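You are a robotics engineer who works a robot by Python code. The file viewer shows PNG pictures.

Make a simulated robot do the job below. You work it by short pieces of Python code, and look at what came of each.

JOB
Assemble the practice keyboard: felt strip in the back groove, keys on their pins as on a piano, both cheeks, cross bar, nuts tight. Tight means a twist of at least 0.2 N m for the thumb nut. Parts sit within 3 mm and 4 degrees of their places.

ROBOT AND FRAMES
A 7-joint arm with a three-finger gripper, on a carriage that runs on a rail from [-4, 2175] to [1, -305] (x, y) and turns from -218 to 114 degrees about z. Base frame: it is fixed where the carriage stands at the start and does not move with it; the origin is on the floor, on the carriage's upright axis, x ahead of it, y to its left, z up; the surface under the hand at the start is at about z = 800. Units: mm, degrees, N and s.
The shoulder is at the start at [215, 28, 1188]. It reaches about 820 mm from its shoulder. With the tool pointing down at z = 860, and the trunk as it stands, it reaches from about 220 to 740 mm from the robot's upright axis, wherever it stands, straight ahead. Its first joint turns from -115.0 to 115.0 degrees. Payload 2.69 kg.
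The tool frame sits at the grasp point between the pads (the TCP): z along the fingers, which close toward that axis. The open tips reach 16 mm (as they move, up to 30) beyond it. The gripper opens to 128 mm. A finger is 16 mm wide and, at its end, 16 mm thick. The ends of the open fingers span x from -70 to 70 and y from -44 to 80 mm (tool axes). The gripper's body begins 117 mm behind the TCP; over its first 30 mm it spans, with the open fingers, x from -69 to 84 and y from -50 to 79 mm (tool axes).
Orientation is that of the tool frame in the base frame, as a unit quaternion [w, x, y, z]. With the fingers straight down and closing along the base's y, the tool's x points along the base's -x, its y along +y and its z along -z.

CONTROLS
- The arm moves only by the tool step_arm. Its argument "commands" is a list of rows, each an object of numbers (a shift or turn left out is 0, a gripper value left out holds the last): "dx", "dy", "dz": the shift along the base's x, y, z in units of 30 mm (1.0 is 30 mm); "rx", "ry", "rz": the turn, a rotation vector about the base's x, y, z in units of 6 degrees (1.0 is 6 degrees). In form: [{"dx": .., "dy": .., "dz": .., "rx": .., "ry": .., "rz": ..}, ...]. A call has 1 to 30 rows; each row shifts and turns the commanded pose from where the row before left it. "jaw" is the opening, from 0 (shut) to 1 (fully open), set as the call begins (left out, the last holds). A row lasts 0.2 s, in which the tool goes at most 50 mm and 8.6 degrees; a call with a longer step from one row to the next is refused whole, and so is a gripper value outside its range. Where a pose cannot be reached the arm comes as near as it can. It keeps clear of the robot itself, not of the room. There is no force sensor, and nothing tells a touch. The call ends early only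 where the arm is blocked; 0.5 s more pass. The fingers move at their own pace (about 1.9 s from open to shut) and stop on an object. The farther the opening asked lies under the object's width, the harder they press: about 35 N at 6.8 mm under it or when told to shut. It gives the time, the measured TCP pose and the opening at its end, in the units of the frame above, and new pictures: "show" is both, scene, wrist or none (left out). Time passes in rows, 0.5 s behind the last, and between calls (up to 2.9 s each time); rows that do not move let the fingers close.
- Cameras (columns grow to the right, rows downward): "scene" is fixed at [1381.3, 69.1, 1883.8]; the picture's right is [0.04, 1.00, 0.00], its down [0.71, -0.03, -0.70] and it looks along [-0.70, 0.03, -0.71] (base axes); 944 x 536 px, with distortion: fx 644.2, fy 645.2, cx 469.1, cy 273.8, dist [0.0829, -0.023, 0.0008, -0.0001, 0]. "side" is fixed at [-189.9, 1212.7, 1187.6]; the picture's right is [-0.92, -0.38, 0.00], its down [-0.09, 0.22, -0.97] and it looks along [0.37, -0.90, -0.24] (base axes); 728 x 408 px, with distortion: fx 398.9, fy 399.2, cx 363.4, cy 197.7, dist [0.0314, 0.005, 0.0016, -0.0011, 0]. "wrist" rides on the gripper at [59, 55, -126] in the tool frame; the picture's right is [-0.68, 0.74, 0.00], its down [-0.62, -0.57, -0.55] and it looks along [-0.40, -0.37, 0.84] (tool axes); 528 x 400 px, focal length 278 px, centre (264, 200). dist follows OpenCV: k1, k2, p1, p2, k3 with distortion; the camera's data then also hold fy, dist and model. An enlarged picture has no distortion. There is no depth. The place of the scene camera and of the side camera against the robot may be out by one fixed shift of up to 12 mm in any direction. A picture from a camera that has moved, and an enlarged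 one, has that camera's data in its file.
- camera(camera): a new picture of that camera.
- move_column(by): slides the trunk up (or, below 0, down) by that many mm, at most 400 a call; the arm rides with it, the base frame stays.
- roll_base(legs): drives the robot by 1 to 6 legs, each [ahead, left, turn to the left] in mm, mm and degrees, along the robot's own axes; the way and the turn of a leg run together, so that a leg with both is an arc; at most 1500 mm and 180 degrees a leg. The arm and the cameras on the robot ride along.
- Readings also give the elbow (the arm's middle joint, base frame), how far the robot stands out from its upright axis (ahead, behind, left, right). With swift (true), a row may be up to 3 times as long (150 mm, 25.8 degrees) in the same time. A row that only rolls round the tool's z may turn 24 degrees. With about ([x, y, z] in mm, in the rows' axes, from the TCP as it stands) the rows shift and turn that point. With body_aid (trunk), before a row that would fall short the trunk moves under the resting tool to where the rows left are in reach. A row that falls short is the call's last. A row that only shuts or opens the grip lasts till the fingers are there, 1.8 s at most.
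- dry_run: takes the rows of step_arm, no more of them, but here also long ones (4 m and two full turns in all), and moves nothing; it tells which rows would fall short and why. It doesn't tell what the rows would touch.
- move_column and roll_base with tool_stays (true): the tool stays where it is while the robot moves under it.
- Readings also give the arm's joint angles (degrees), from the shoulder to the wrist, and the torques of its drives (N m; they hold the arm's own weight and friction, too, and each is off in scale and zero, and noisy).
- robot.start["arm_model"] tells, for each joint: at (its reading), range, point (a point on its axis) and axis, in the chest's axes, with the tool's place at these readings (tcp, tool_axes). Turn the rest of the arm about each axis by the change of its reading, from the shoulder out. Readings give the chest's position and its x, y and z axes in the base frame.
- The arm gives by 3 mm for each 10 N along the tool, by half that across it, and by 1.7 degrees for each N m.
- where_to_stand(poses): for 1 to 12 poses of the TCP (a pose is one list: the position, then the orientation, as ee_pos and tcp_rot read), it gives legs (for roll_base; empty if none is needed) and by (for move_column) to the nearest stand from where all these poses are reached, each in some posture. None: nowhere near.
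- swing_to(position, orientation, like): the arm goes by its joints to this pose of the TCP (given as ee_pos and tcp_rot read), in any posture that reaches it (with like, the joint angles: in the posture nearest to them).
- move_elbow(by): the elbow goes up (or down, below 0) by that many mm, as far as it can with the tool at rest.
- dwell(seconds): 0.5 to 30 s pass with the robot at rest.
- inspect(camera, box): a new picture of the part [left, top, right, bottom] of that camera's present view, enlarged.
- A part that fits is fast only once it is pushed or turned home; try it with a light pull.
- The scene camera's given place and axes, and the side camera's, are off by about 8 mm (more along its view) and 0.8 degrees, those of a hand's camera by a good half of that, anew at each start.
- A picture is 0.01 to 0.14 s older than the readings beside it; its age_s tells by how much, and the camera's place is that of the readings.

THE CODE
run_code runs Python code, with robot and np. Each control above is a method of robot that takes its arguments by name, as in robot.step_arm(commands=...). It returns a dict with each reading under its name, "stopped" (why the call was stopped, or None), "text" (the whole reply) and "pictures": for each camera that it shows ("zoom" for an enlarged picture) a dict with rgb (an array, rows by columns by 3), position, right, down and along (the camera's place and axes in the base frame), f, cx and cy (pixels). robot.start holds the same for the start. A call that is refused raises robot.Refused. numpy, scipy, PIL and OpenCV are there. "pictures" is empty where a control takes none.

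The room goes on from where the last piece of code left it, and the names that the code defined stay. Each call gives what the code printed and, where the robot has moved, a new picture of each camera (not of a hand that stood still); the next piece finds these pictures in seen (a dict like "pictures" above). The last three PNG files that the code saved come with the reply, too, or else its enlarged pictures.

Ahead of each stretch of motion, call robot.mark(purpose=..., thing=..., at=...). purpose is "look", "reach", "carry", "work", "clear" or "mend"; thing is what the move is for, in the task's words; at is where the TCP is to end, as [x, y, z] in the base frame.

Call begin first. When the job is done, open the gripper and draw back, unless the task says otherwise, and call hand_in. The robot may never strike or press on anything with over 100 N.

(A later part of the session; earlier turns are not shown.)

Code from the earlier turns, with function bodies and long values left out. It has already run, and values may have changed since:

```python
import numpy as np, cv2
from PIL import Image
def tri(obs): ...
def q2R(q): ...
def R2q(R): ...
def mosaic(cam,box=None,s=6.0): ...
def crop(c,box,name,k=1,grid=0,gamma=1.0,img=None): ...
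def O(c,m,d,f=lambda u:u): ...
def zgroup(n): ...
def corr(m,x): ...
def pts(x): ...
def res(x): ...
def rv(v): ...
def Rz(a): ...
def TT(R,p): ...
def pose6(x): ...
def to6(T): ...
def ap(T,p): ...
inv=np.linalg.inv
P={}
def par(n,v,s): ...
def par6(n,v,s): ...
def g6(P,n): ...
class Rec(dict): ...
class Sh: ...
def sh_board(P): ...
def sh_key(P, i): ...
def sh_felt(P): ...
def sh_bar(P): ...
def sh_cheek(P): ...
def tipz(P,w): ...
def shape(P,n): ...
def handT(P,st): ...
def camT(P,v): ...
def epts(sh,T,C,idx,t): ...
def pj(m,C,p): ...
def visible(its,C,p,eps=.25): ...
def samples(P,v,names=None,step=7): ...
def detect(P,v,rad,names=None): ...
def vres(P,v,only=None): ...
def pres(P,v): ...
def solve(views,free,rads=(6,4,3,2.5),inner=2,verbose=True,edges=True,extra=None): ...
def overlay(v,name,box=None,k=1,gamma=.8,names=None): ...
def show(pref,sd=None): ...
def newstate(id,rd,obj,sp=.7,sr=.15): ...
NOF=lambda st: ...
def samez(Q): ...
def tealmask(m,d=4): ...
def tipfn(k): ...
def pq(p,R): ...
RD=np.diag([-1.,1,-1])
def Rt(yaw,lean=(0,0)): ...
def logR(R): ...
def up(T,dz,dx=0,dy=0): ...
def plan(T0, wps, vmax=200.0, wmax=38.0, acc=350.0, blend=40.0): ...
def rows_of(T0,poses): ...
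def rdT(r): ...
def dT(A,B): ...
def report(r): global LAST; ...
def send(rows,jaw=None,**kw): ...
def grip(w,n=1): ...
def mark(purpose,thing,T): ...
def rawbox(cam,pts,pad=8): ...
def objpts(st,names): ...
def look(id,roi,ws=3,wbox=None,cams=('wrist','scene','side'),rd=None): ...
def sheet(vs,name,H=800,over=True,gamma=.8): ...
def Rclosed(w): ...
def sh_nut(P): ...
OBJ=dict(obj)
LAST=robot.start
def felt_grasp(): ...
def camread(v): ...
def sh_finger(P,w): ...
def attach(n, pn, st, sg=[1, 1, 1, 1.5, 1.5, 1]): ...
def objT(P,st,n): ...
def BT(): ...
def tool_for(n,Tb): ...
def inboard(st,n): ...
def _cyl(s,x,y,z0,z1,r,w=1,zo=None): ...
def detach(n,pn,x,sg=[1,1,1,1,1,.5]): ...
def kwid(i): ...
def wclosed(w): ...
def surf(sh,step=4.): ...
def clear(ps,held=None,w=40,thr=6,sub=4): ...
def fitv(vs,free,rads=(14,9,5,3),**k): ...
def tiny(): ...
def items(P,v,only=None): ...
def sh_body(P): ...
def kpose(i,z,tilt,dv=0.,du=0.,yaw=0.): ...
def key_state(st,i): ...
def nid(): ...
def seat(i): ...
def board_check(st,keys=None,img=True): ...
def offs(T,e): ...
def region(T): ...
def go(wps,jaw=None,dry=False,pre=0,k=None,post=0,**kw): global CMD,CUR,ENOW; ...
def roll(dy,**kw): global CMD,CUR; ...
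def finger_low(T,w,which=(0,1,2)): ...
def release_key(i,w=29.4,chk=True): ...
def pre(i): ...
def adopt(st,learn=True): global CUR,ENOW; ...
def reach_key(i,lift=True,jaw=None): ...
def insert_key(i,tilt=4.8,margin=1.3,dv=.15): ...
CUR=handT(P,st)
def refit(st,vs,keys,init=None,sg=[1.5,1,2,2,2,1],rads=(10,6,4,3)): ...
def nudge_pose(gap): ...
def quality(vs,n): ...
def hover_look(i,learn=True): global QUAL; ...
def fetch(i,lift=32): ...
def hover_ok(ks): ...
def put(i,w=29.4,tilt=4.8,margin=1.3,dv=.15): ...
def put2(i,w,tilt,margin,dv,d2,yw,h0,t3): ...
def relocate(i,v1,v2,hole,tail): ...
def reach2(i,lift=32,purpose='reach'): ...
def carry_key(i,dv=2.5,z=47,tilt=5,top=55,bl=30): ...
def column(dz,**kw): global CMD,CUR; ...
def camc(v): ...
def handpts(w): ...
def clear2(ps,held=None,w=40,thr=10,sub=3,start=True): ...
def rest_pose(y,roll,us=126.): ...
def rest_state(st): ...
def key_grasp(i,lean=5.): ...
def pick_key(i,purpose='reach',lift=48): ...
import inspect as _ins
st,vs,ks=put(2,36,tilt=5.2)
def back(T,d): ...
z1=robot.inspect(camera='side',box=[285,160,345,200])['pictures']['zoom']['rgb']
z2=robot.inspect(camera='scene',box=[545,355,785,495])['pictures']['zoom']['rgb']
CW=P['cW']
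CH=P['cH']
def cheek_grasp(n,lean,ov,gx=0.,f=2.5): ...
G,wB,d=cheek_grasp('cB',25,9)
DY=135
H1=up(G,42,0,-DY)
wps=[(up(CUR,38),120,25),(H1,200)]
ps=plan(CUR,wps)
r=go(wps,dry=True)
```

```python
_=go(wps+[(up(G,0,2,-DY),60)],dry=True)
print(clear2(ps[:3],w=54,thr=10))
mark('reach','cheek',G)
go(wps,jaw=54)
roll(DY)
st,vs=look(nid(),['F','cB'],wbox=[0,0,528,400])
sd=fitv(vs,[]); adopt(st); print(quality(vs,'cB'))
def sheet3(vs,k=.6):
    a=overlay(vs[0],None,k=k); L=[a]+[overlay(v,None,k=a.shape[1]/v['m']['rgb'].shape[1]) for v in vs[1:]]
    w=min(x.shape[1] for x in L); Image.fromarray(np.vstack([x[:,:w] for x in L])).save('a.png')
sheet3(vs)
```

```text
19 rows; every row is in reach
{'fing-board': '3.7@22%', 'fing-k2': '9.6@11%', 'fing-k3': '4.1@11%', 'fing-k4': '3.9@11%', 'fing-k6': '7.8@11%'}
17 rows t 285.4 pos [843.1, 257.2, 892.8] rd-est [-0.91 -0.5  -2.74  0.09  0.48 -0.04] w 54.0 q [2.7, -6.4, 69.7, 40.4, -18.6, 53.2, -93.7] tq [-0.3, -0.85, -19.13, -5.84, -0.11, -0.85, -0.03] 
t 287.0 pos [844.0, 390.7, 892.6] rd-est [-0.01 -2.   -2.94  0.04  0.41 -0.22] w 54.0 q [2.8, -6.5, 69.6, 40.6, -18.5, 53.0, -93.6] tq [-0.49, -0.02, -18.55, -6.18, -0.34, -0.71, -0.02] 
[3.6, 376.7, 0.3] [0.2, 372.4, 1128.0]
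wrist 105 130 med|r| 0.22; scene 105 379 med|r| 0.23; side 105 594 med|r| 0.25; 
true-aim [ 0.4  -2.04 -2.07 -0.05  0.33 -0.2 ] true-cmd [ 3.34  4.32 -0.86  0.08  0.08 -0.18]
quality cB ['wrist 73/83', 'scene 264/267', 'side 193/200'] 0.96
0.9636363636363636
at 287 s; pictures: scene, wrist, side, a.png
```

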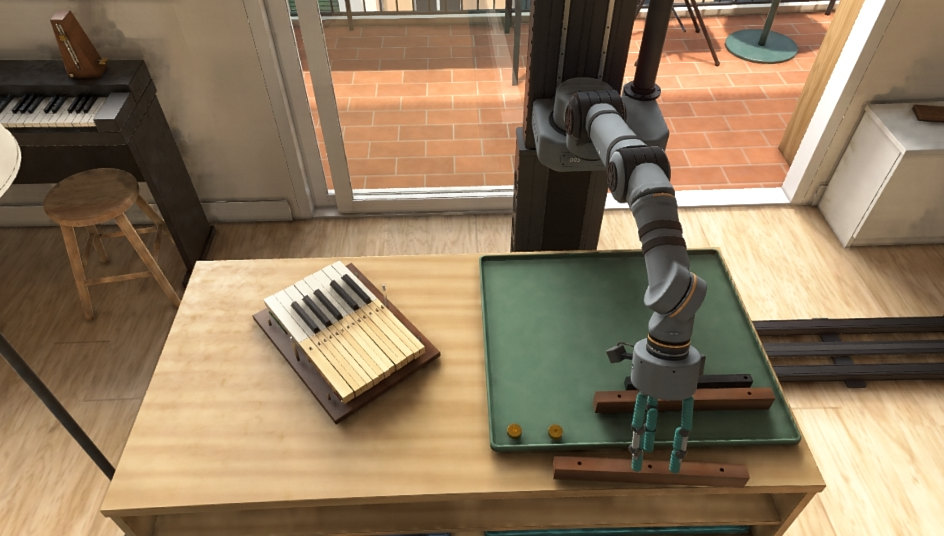

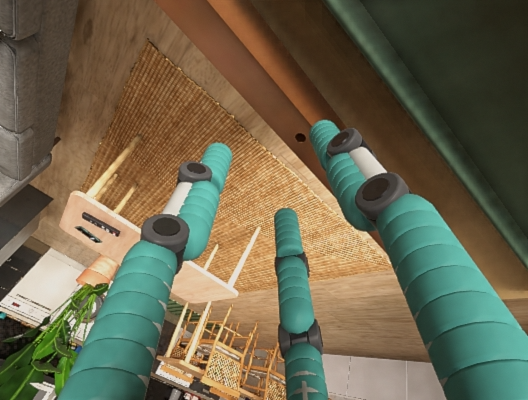

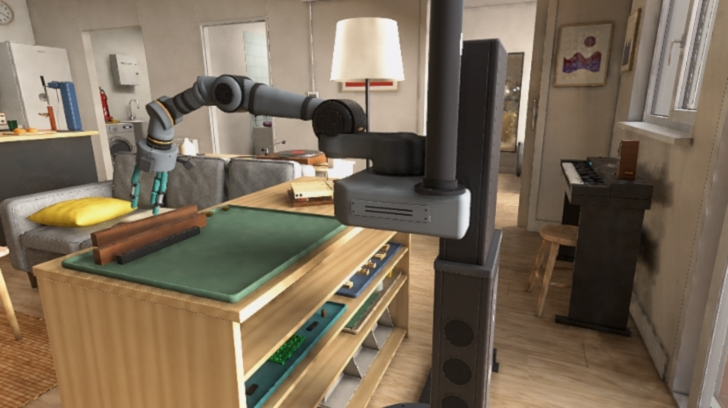

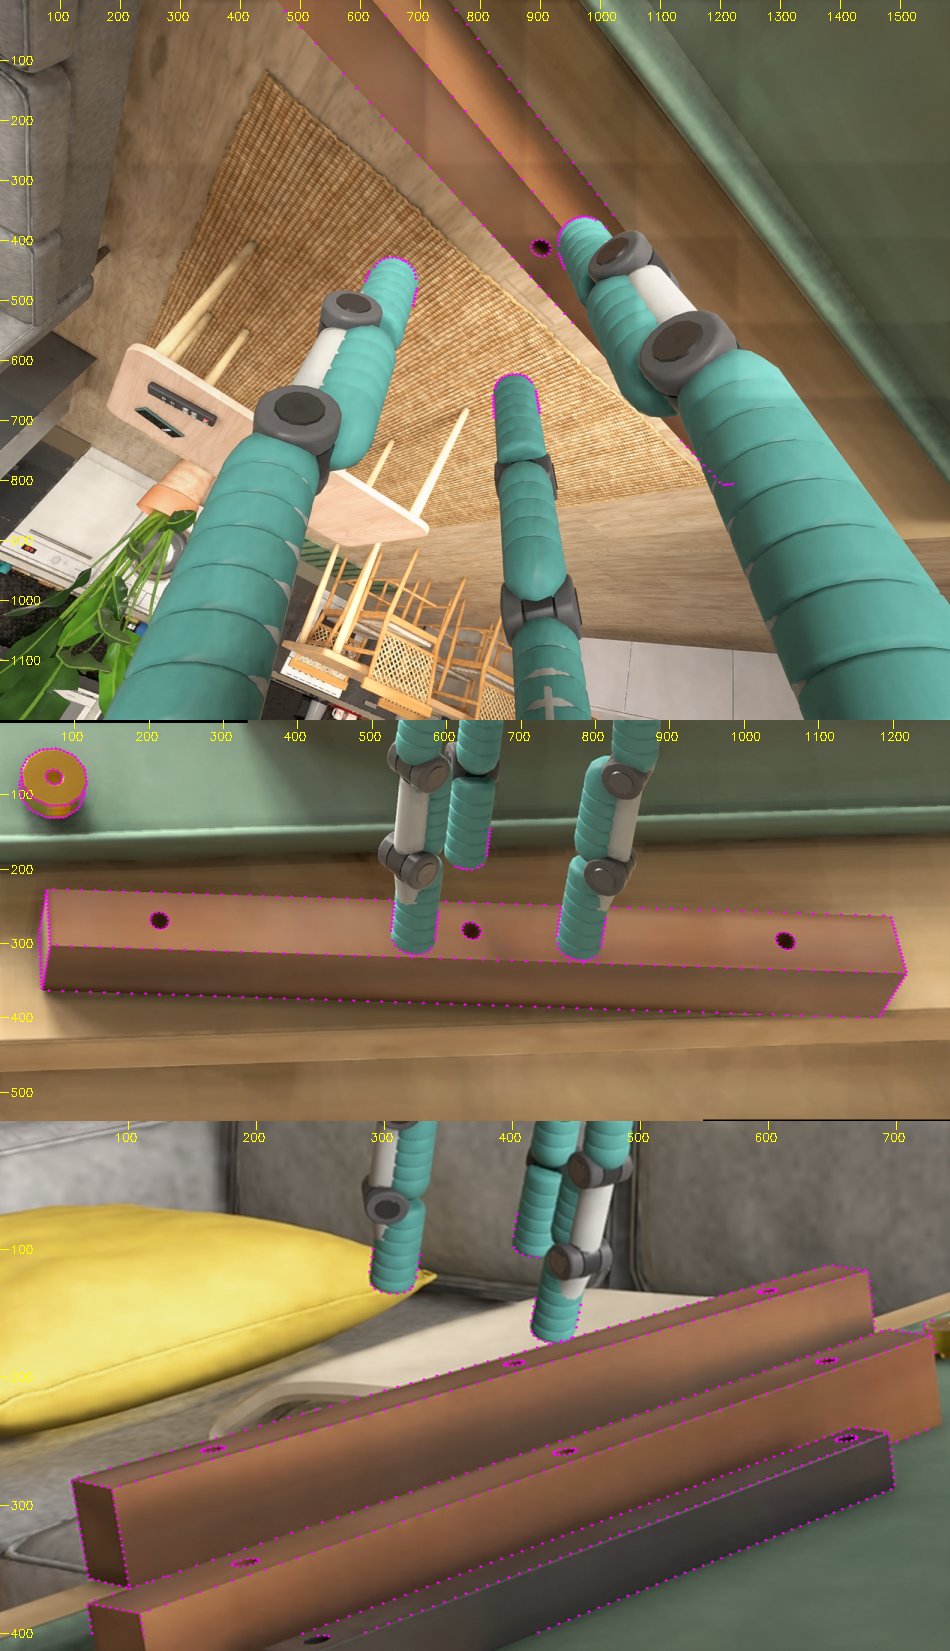

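```python
G,wB,d=cheek_grasp('cB',25,9)
go([(up(G,22),45,4),(G,28)],jaw=62,acc=150)
st,vs=look(nid(),['F','cB'],wbox=[0,0,528,300])
sd=fitv(vs,[]); adopt(st); print(quality(vs,'cB')); print(clear2([CUR],w=LAST['grip_width'],thr=12,start=False)); sheet3(vs)
```

```text
8 rows t 288.9 pos [843.6, 392.3, 851.6] rd-est [-0.41 -0.4  -1.94  0.2   0.4  -0.18] w 61.9 q [2.7, -6.5, 74.4, 40.3, -17.5, 47.7, -91.4] tq [-0.54, -0.76, -18.86, -5.54, -0.18, -0.81, 0.02] 
wrist 106 186 med|r| 0.29; scene 106 350 med|r| 0.24; side 106 613 med|r| 0.20; 
true-aim [ 0.8  -0.93 -1.44  0.1   0.26 -0.15] true-cmd [ 4.02  4.   -1.69  0.2   0.24 -0.27]
quality cB ['wrist 125/131', 'scene 248/252', 'side 183/187'] 0.98
0.9754385964912281
{'fing-cB': '4.7@33%', 'fing-table': '4.9@33%', 'fing-rimB': '5.1@33%'}
at 289 s; pictures: scene, wrist, side, a.png
```

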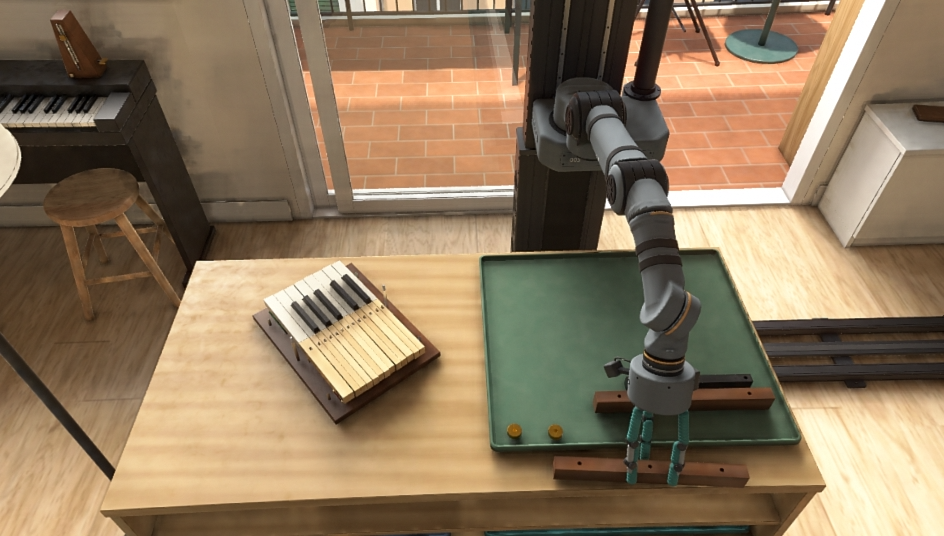

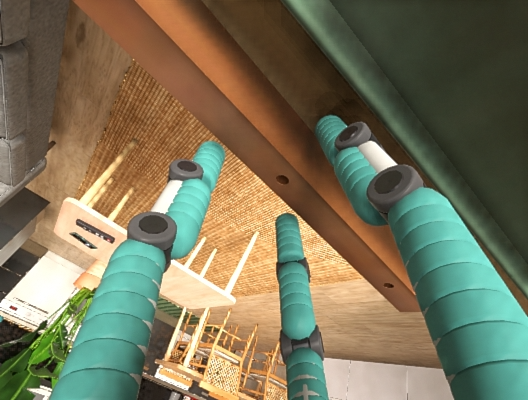

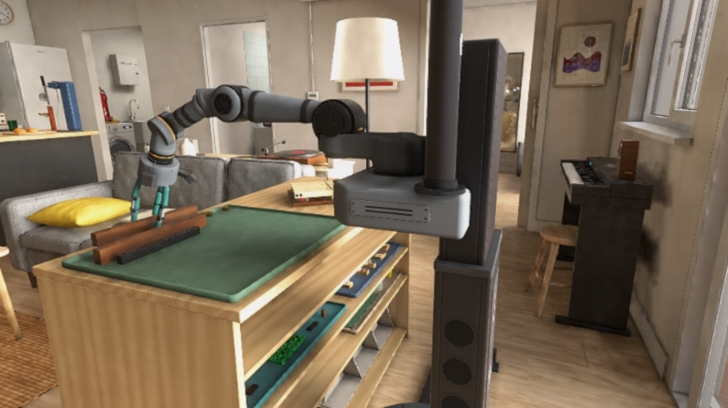

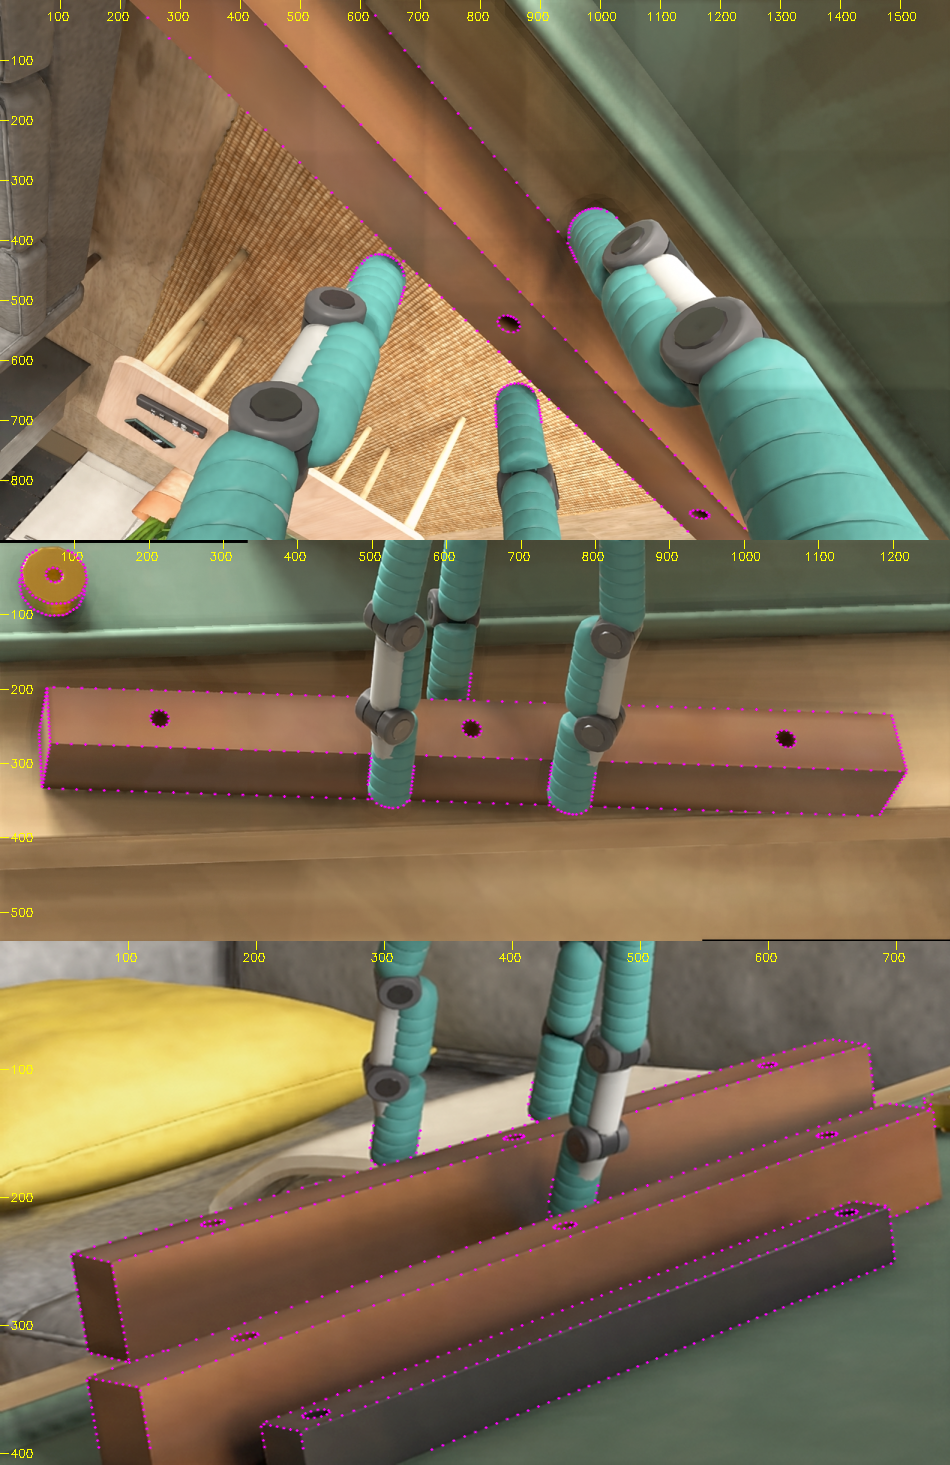

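```python
grip(0,2)
n='cB'
st,vs=look(nid(),['F',n],wbox=[0,0,528,300])
par6(n+'_1',g6(P,'cB_0'),[3,3,2,8,1,2]); st['obj'][n]=('world',n+'_1')
sd=fitv(vs,[n+'_1']); adopt(st); print(g6(P,n+'_1'),g6(P,n+'_1')-g6(P,'cB_0')); print(quality(vs,n)); sheet3(vs)
```

```text
t 290.7 pos [842.0, 392.6, 853.7] rd-est [-2.81  0.83  1.61 -0.04 -0.44  0.11] w 36.8 q [3.0, -6.9, 73.5, 42.0, -17.4, 46.4, -90.7] tq [0.1, -0.64, -15.75, -4.46, -0.12, -0.6, -0.03] 
wrist 107 69 med|r| 0.64; scene 107 266 med|r| 0.90; side 107 577 med|r| 0.29; 
true-aim [-0.89  0.25  3.22 -0.22 -0.47  0.2 ] true-cmd [ 3.13  4.24  1.54 -0.02 -0.23 -0.06]
[854.69 392.2  801.82 -10.56   0.18  86.02] [  7.34  -0.27   0.86 -10.56   0.18   0.03]
quality cB ['wrist 21/84', 'scene 57/263', 'side 31/193'] 0.20
0.20185185185185187
at 291 s; pictures: scene, wrist, side, a.png
```

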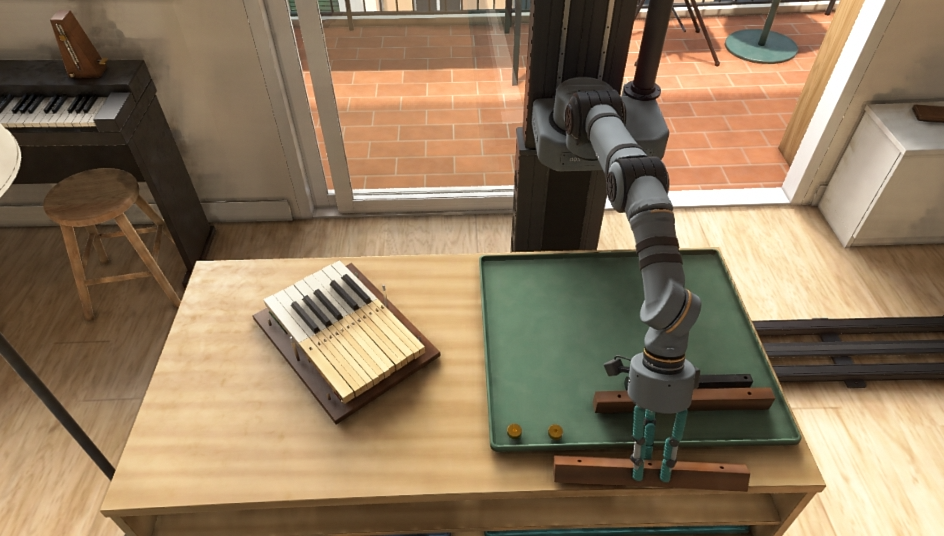

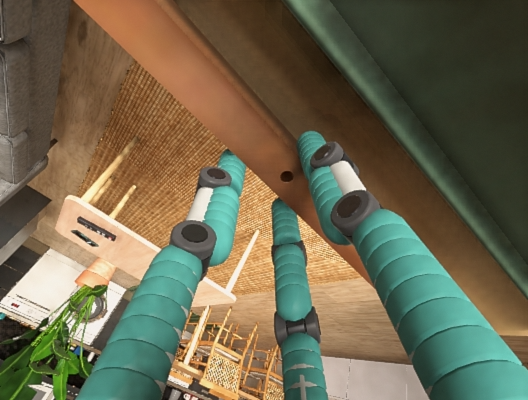

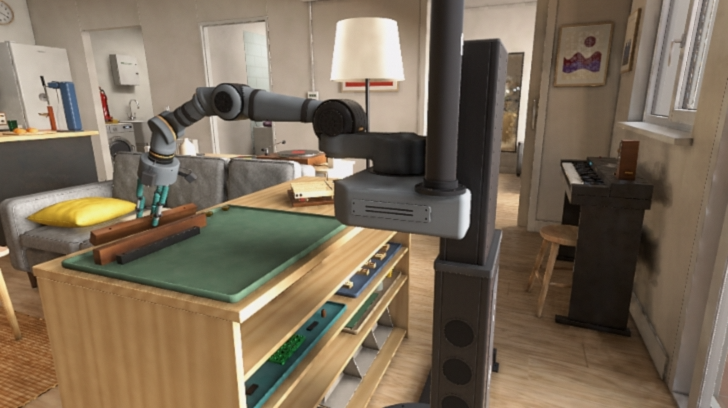

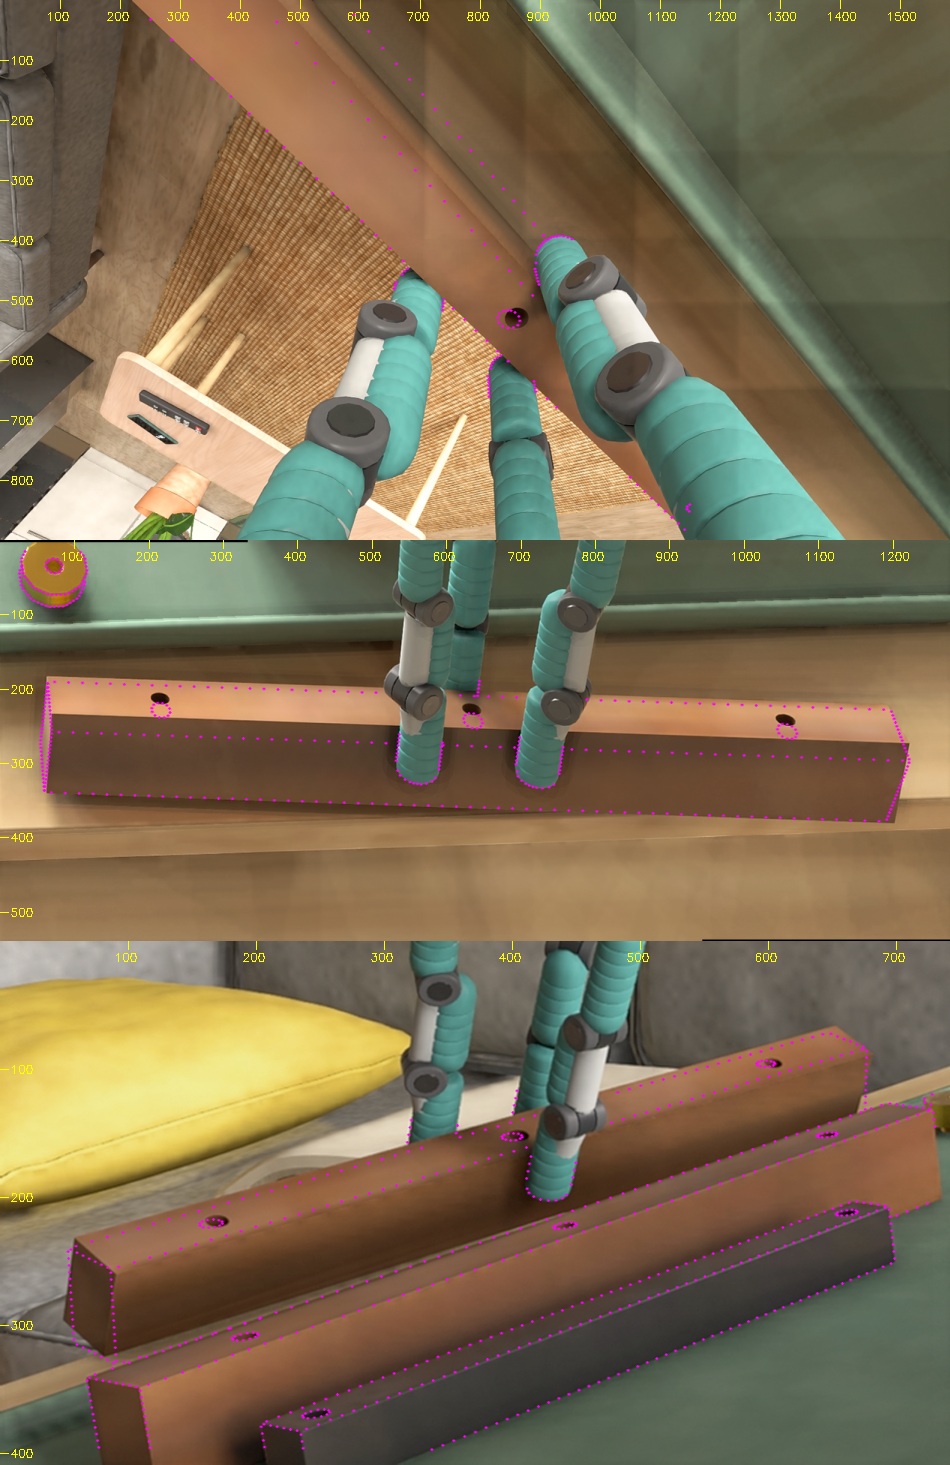

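```python
par6(n+'_1',[858.5,391.9,805.9,-24,0,86],[3,3,2,4,1,2])
sd=fitv(vs,[n+'_1']); adopt(st,False); print(g6(P,n+'_1')); print(quality(vs,n)); sheet3(vs)
attach(n,n+'_h',st); print(g6(P,n+'_h'), 'overlap', tipz(P,36.8)+g6(P,n+'_h')[2]+CH)
```

```text
wrist 107 114 med|r| 0.18; scene 107 353 med|r| 0.12; side 107 631 med|r| 0.20; 
true-aim [-0.15  0.11 -0.49  0.14  0.04 -0.05] true-cmd [ 2.98  4.36  1.05  0.12 -0.19 -0.12]
[859.85 391.84 806.08 -26.02   0.04  85.89]
quality cB ['wrist 74/80', 'scene 256/265', 'side 190/223'] 0.92
0.9154929577464789
[  0.81   6.2  -50.95  -0.86   0.11  -0.07] overlap 15.557799614978364
at 291 s; pictures: a.png
```

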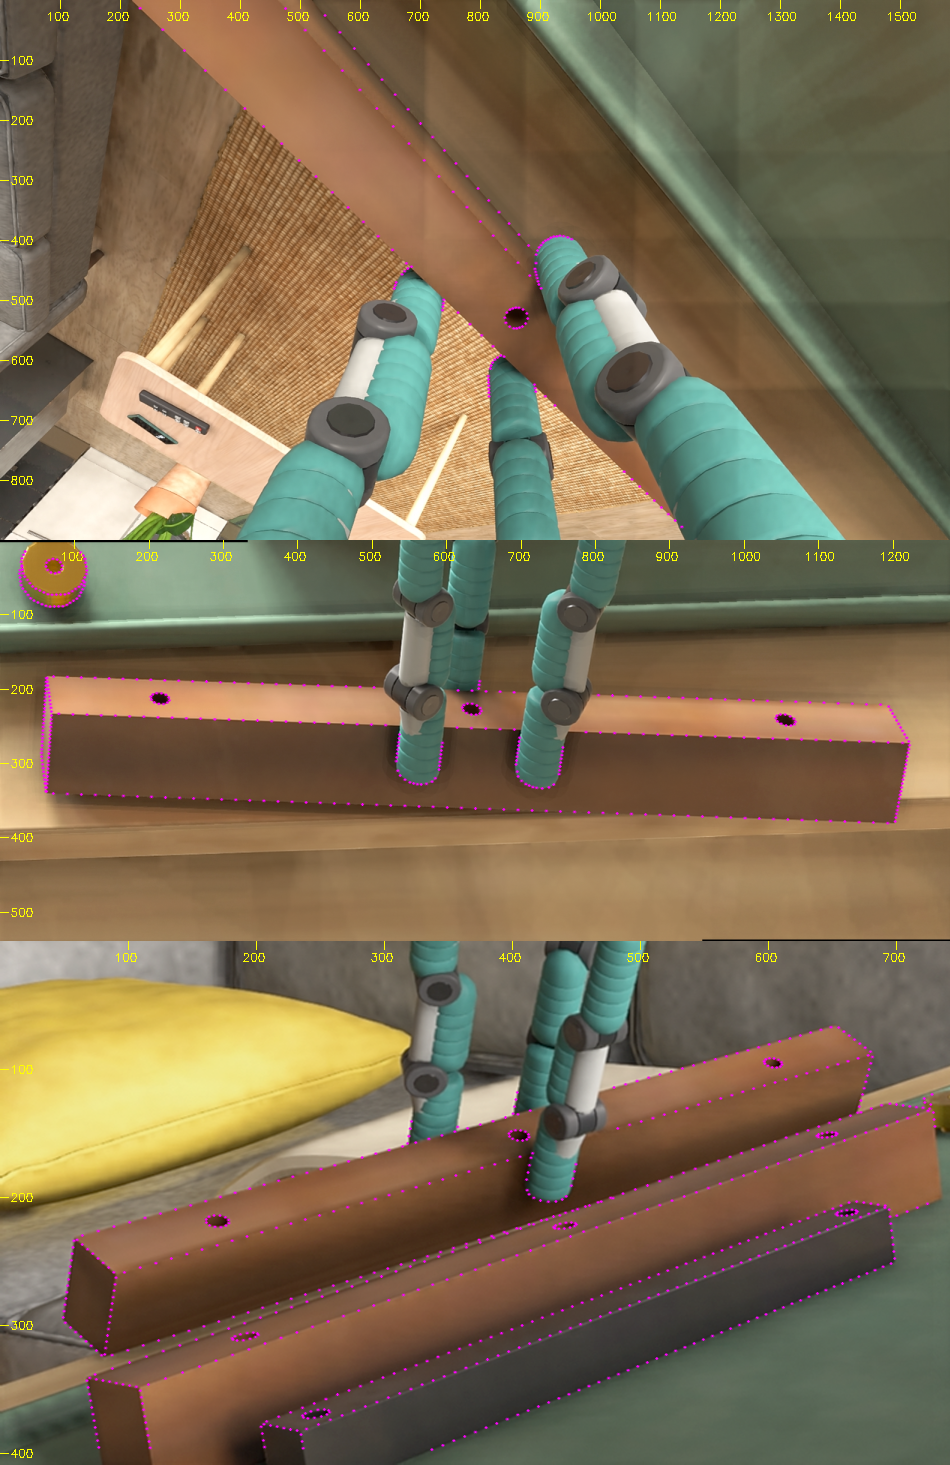

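```python
def cpose(side,z,du=0.,dv=0.,yaw=0.,tilt=0.,roll_=0.): return pose6([du,side*P['sv']+dv,z,roll_,tilt,yaw])
h0=g6(P,'cB_h'); w0=LAST['grip_width']
wps=[(up(CUR,9,-9),30,4),(up(CUR,58,-32),45)]
ps=plan(CUR,wps,acc=80); print(len(ps),clear2(ps,held='cB',w=w0,thr=15))
mark('carry','cheek',tool_for('cB',cpose(1,13)))
go(wps,acc=80,k=.5)
assert abs(LAST['grip_width']-w0)<1.5,'lost'
st,vs=look(nid(),['F','cB'],wbox=[0,0,528,300]); sd=fitv(vs,['cB_h']); adopt(st); print('slip',g6(P,'cB_h')-h0); quality(vs,'cB'); sheet3(vs)
```

```text
11 {'fing-table': '12.5@3%', 'fing-rimB': '13.6@36%', 'cB-table': '-0.1@3%'}
11 rows t 293.4 pos [810.6, 392.0, 908.9] rd-est [-1.17 -0.13 -3.93  0.06  0.5  -0.04] w 36.8 q [5.9, -11.1, 57.7, 62.8, -17.4, 40.9, -86.5] tq [-0.82, -0.63, -18.1, -6.47, -0.27, -0.9, -0.15] 
wrist 108 130 med|r| 0.14; scene 108 459 med|r| 0.12; side 108 527 med|r| 0.17; 
true-aim [ 0.37  0.53 -2.35  0.01  0.3  -0.04] true-cmd [ 3.52  5.03 -1.65  0.11  0.17 -0.16]
slip [ 0.08 -0.01 -0.02  0.02 -0.04  0.04]
quality cB ['wrist 78/82', 'scene 263/266', 'side 246/249'] 0.98
at 293 s; pictures: scene, wrist, side, a.png
```

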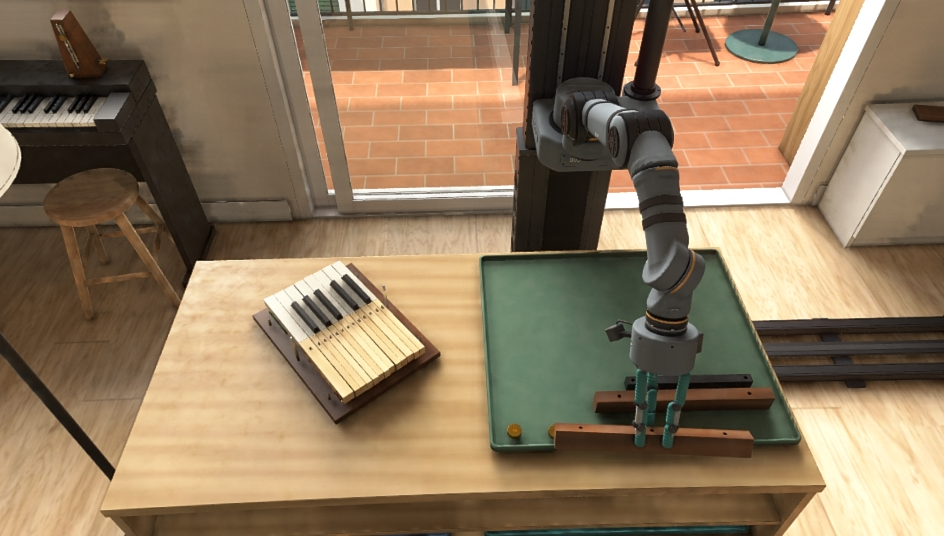

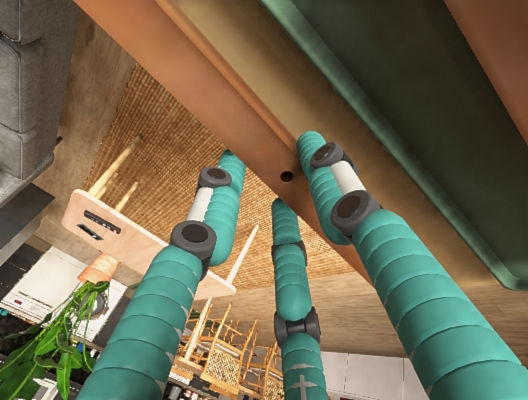

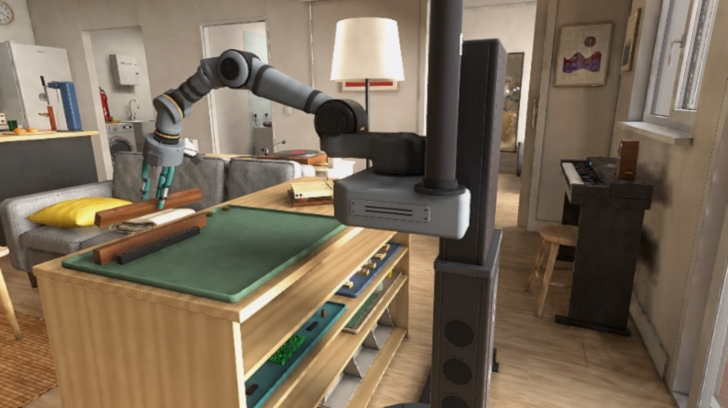

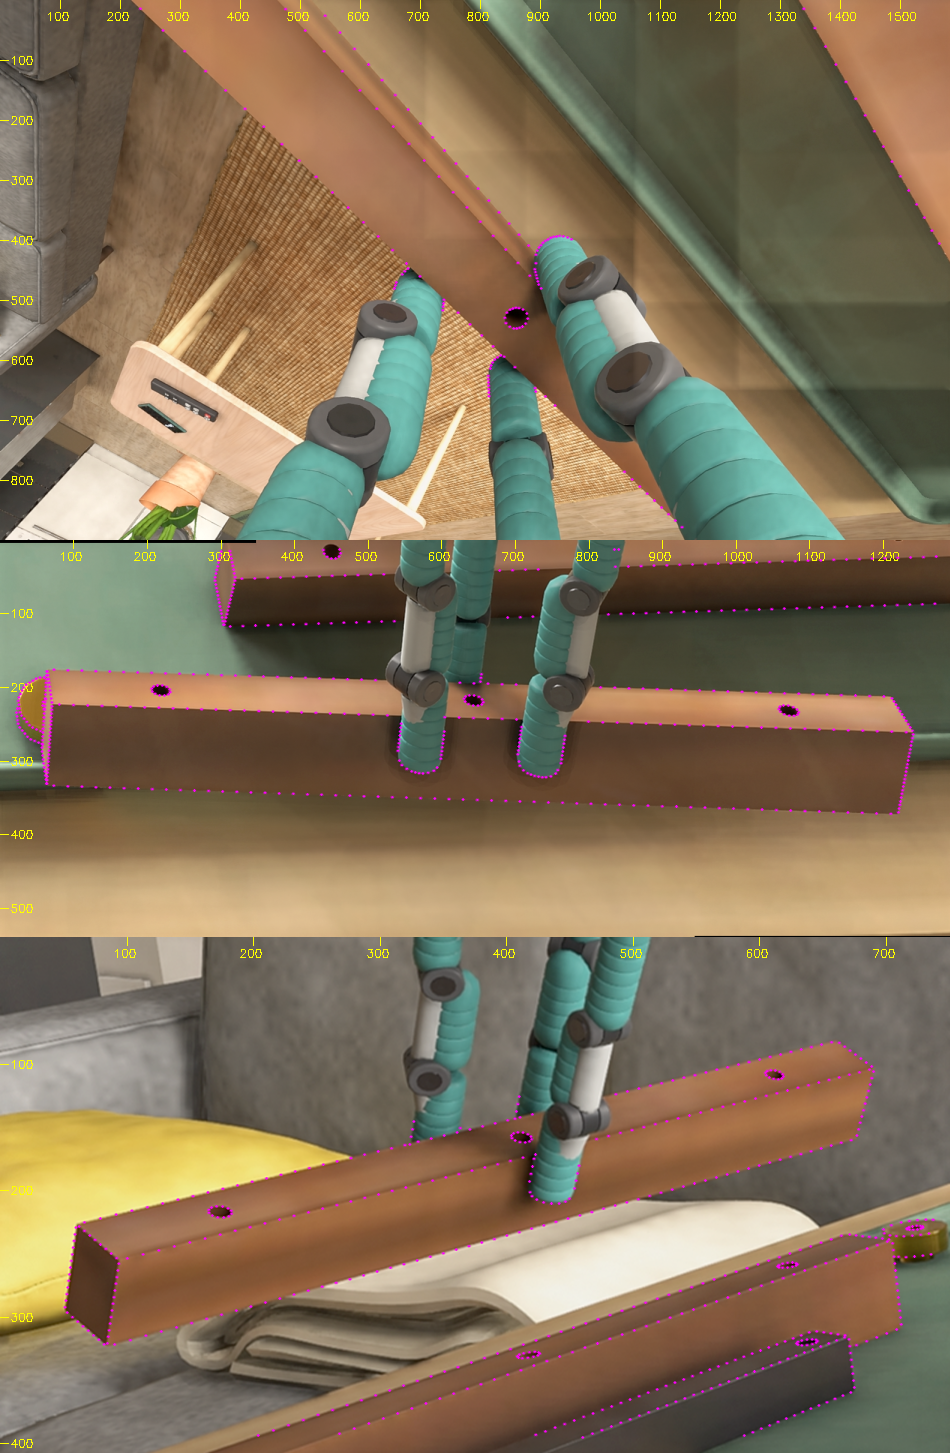

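```python
def cheek_state(st,n,side):
    T=inv(BT())@objT(P,st,n); x=to6(T); c=T[:3,3]; f=ap(T,[-120,0,0]); b=ap(T,[120,0,0]); sv=side*P['sv']
    print('%s hole du %.2f dv %.2f z %.2f | front dv %.2f z %.2f | back dv %.2f z %.2f | roll %.2f pitch %.2f yaw %.2f'%(n,c[0],c[1]-sv,c[2],f[1]-sv,f[2],b[1]-sv,b[2],x[3],x[4],x[5]))
    return np.array([c[0],c[1]-sv,c[2],x[3],x[4],x[5]])
def cheek_look(n,side,learn=True):
    global QUAL
    st,vs=look(nid(),['F','board',n],wbox=[0,0,528,300]); sd=fitv(vs,[n+'_h']); adopt(st,learn); print('in hand',g6(P,n+'_h')); cs=cheek_state(st,n,side); QUAL=quality(vs,n); sheet3(vs)
    return st,vs,cs
Th=tool_for('cB',cpose(1,78))
wps=[(up(CUR,28,-30,-20),110,25),(up(Th,24),190,20),(Th,45)]
ps=plan(CUR,wps,acc=200); c=clear2(ps,held='cB',w=37,thr=25); print(len(ps),c)
_=go(wps,dry=True,acc=200)
```

```text
24 {'cB-board': '11.4@100%'}
24 rows; every row is in reach
at 293 s; pictures: scene, wrist, side
```

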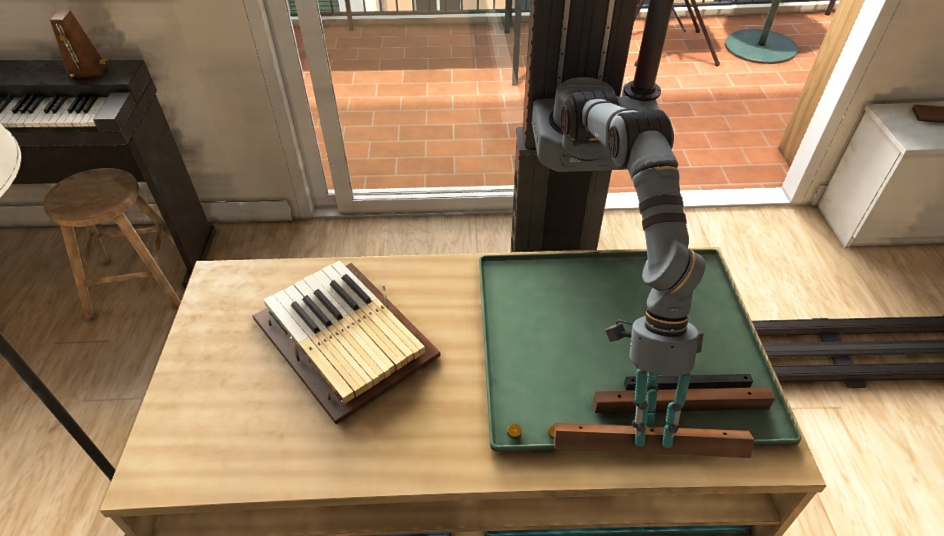

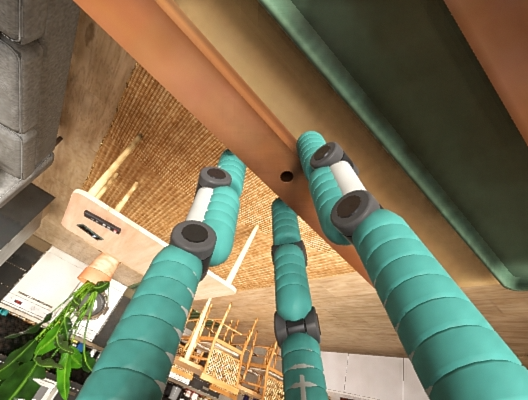

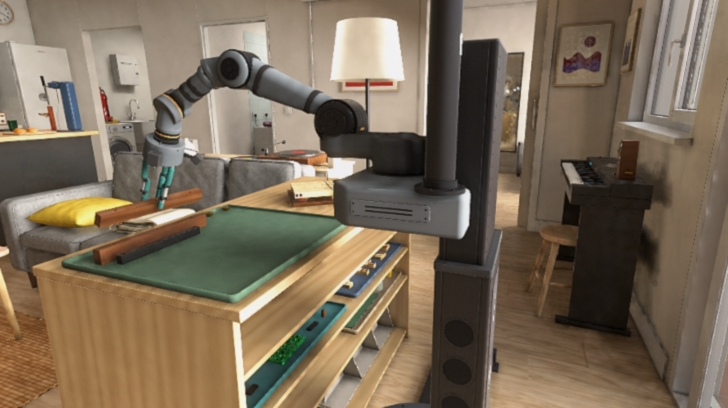

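```python
go(wps,acc=200); assert abs(LAST['grip_width']-w0)<1.5,'lost'
st,vs,cs=cheek_look('cB',1)
```

```text
24 rows t 298.6 pos [456.4, -92.4, 943.6] rd-est [ 0.51 -0.34 -2.26 -0.13 -0.02  0.26] w 36.8 q [48.1, 2.2, 47.2, 69.7, -21.0, 75.3, -109.3] tq [-0.81, -0.48, -16.43, -5.08, -0.01, -0.01, -0.03] 
wrist 109 1605 med|r| 0.59; scene 109 3048 med|r| 0.25; side 109 1473 med|r| 0.54; 
true-aim [ 1.38 -0.79 -1.2  -0.17 -0.13  0.26] true-cmd [ 4.15  4.6  -0.93 -0.07 -0.14  0.05]
in hand [  0.83   6.2  -50.91  -0.82   0.08  -0.03]
cB hole du 0.52 dv -1.64 z 76.84 | front dv -2.18 z 76.86 | back dv -1.10 z 76.82 | roll -0.19 pitch 0.01 yaw 0.26
quality cB ['wrist 79/79', 'scene 210/210', 'side 156/228'] 0.86
at 299 s; pictures: scene, wrist, side
```

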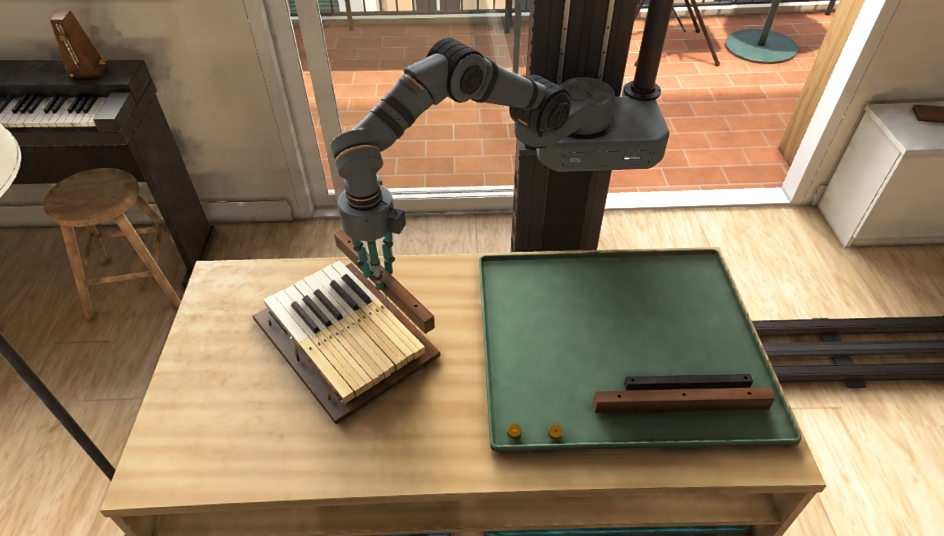

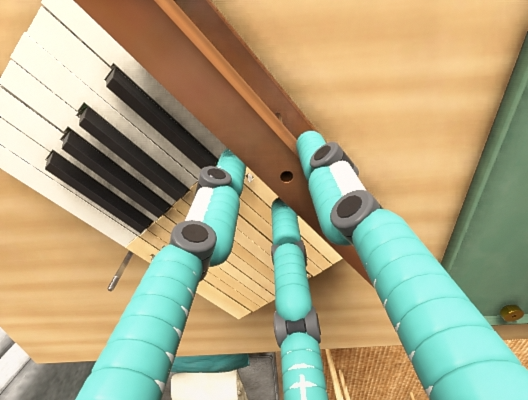

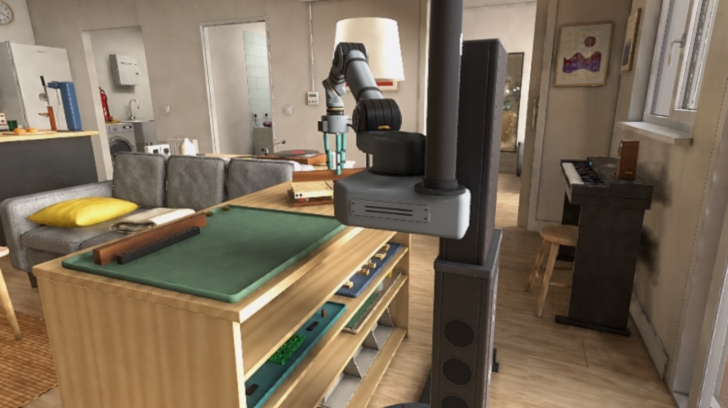

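View a.png

```text
The path a.png is not an absolute path, it should start with `/`. Maybe you meant /a.png?
```

```python
overlay(vs[0],'a.png',k=.65); overlay(vs[1],'b.png',k=.75); overlay(vs[2],'c.png',k=1.2)
```

```text
at 299 s; pictures: a.png, b.png, c.png
```

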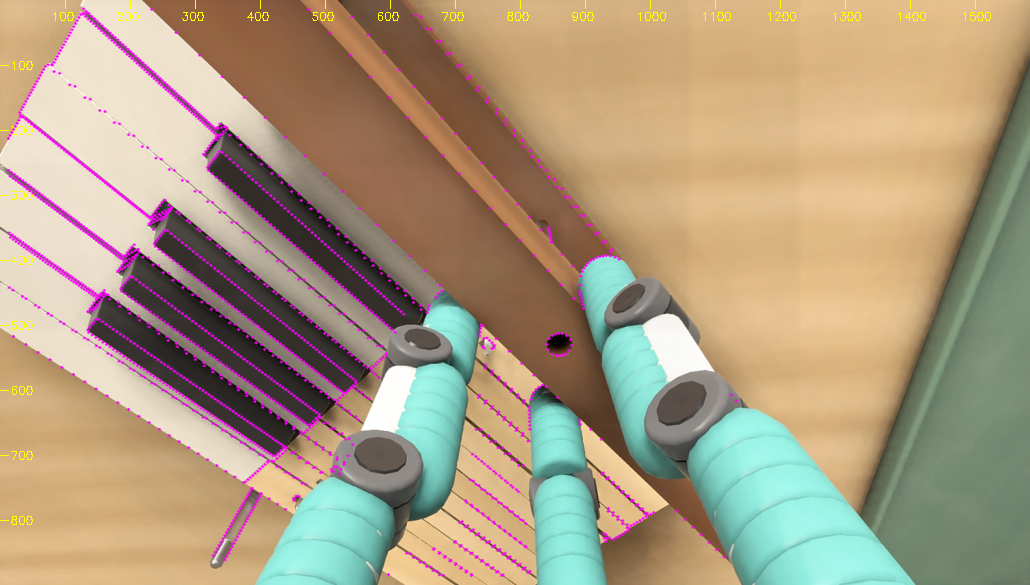

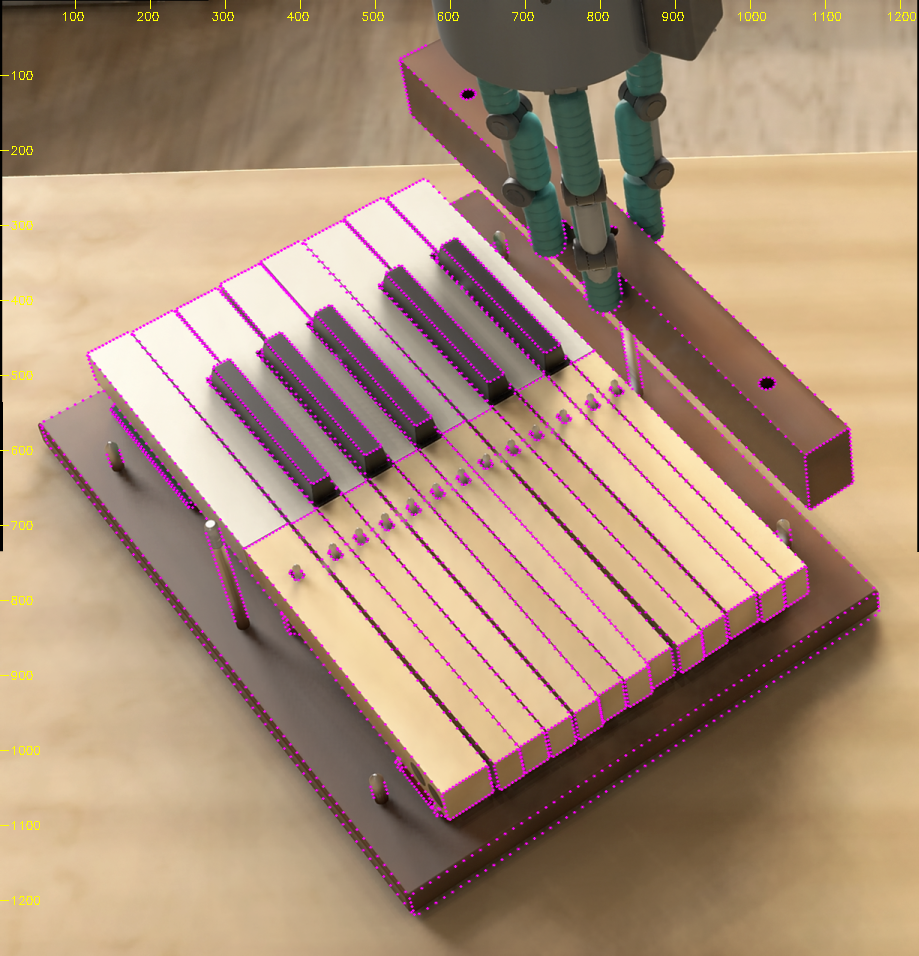

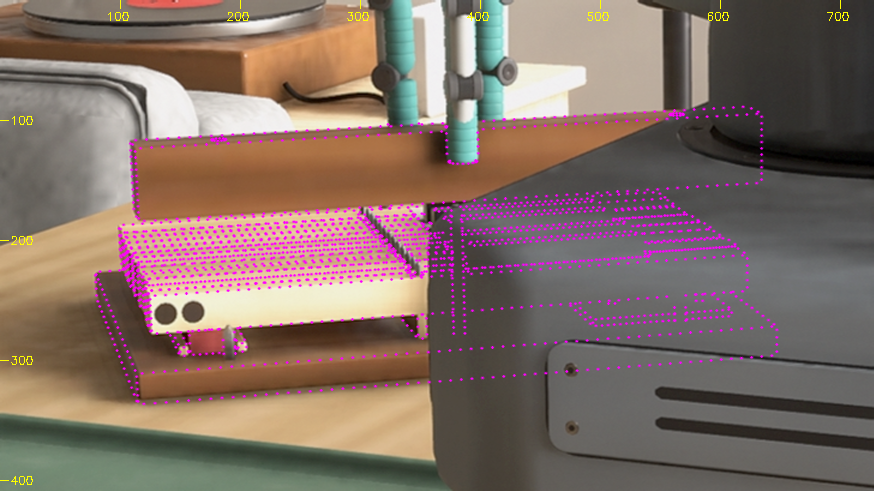

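```python
def sheet3(vs,k=.55):
    overlay(vs[0],'a.png',k=k); 
    if len(vs)>1: overlay(vs[1],'b.png',k=min(1.,850/vs[1]['m']['rgb'].shape[1]))
t3=LAST['joint torques'][2]
go([(tool_for('cB',cpose(1,73.6)),7)])
st,vs,cs=cheek_look('cB',1,learn=False)
```

```text
3 rows t 299.4 pos [454.4, -91.5, 942.2] rd-est [-1.52  0.52  0.81  0.38 -0.06 -0.26] w 36.8 q [48.1, 2.3, 47.4, 69.9, -20.6, 75.1, -109.2] tq [-0.44, 0.0, -15.67, -5.28, -0.04, 0.1, -0.08] 
wrist 110 1655 med|r| 0.54; scene 110 3040 med|r| 0.25; side 110 1420 med|r| 0.51; 
true-aim [ 0.24  0.49  0.3   0.32 -0.18 -0.22] true-cmd [ 3.98  5.32 -0.28  0.3  -0.28 -0.25]
in hand [  0.87   6.14 -51.03  -0.83   0.09  -0.05]
cB hole du 0.85 dv 0.30 z 73.80 | front dv 0.79 z 73.11 | back dv -0.18 z 74.49 | roll 0.13 pitch -0.33 yaw -0.23
quality cB ['wrist 77/79', 'scene 202/203', 'side 147/228'] 0.84
at 299 s; pictures: scene, wrist, side, a.png, b.png
```

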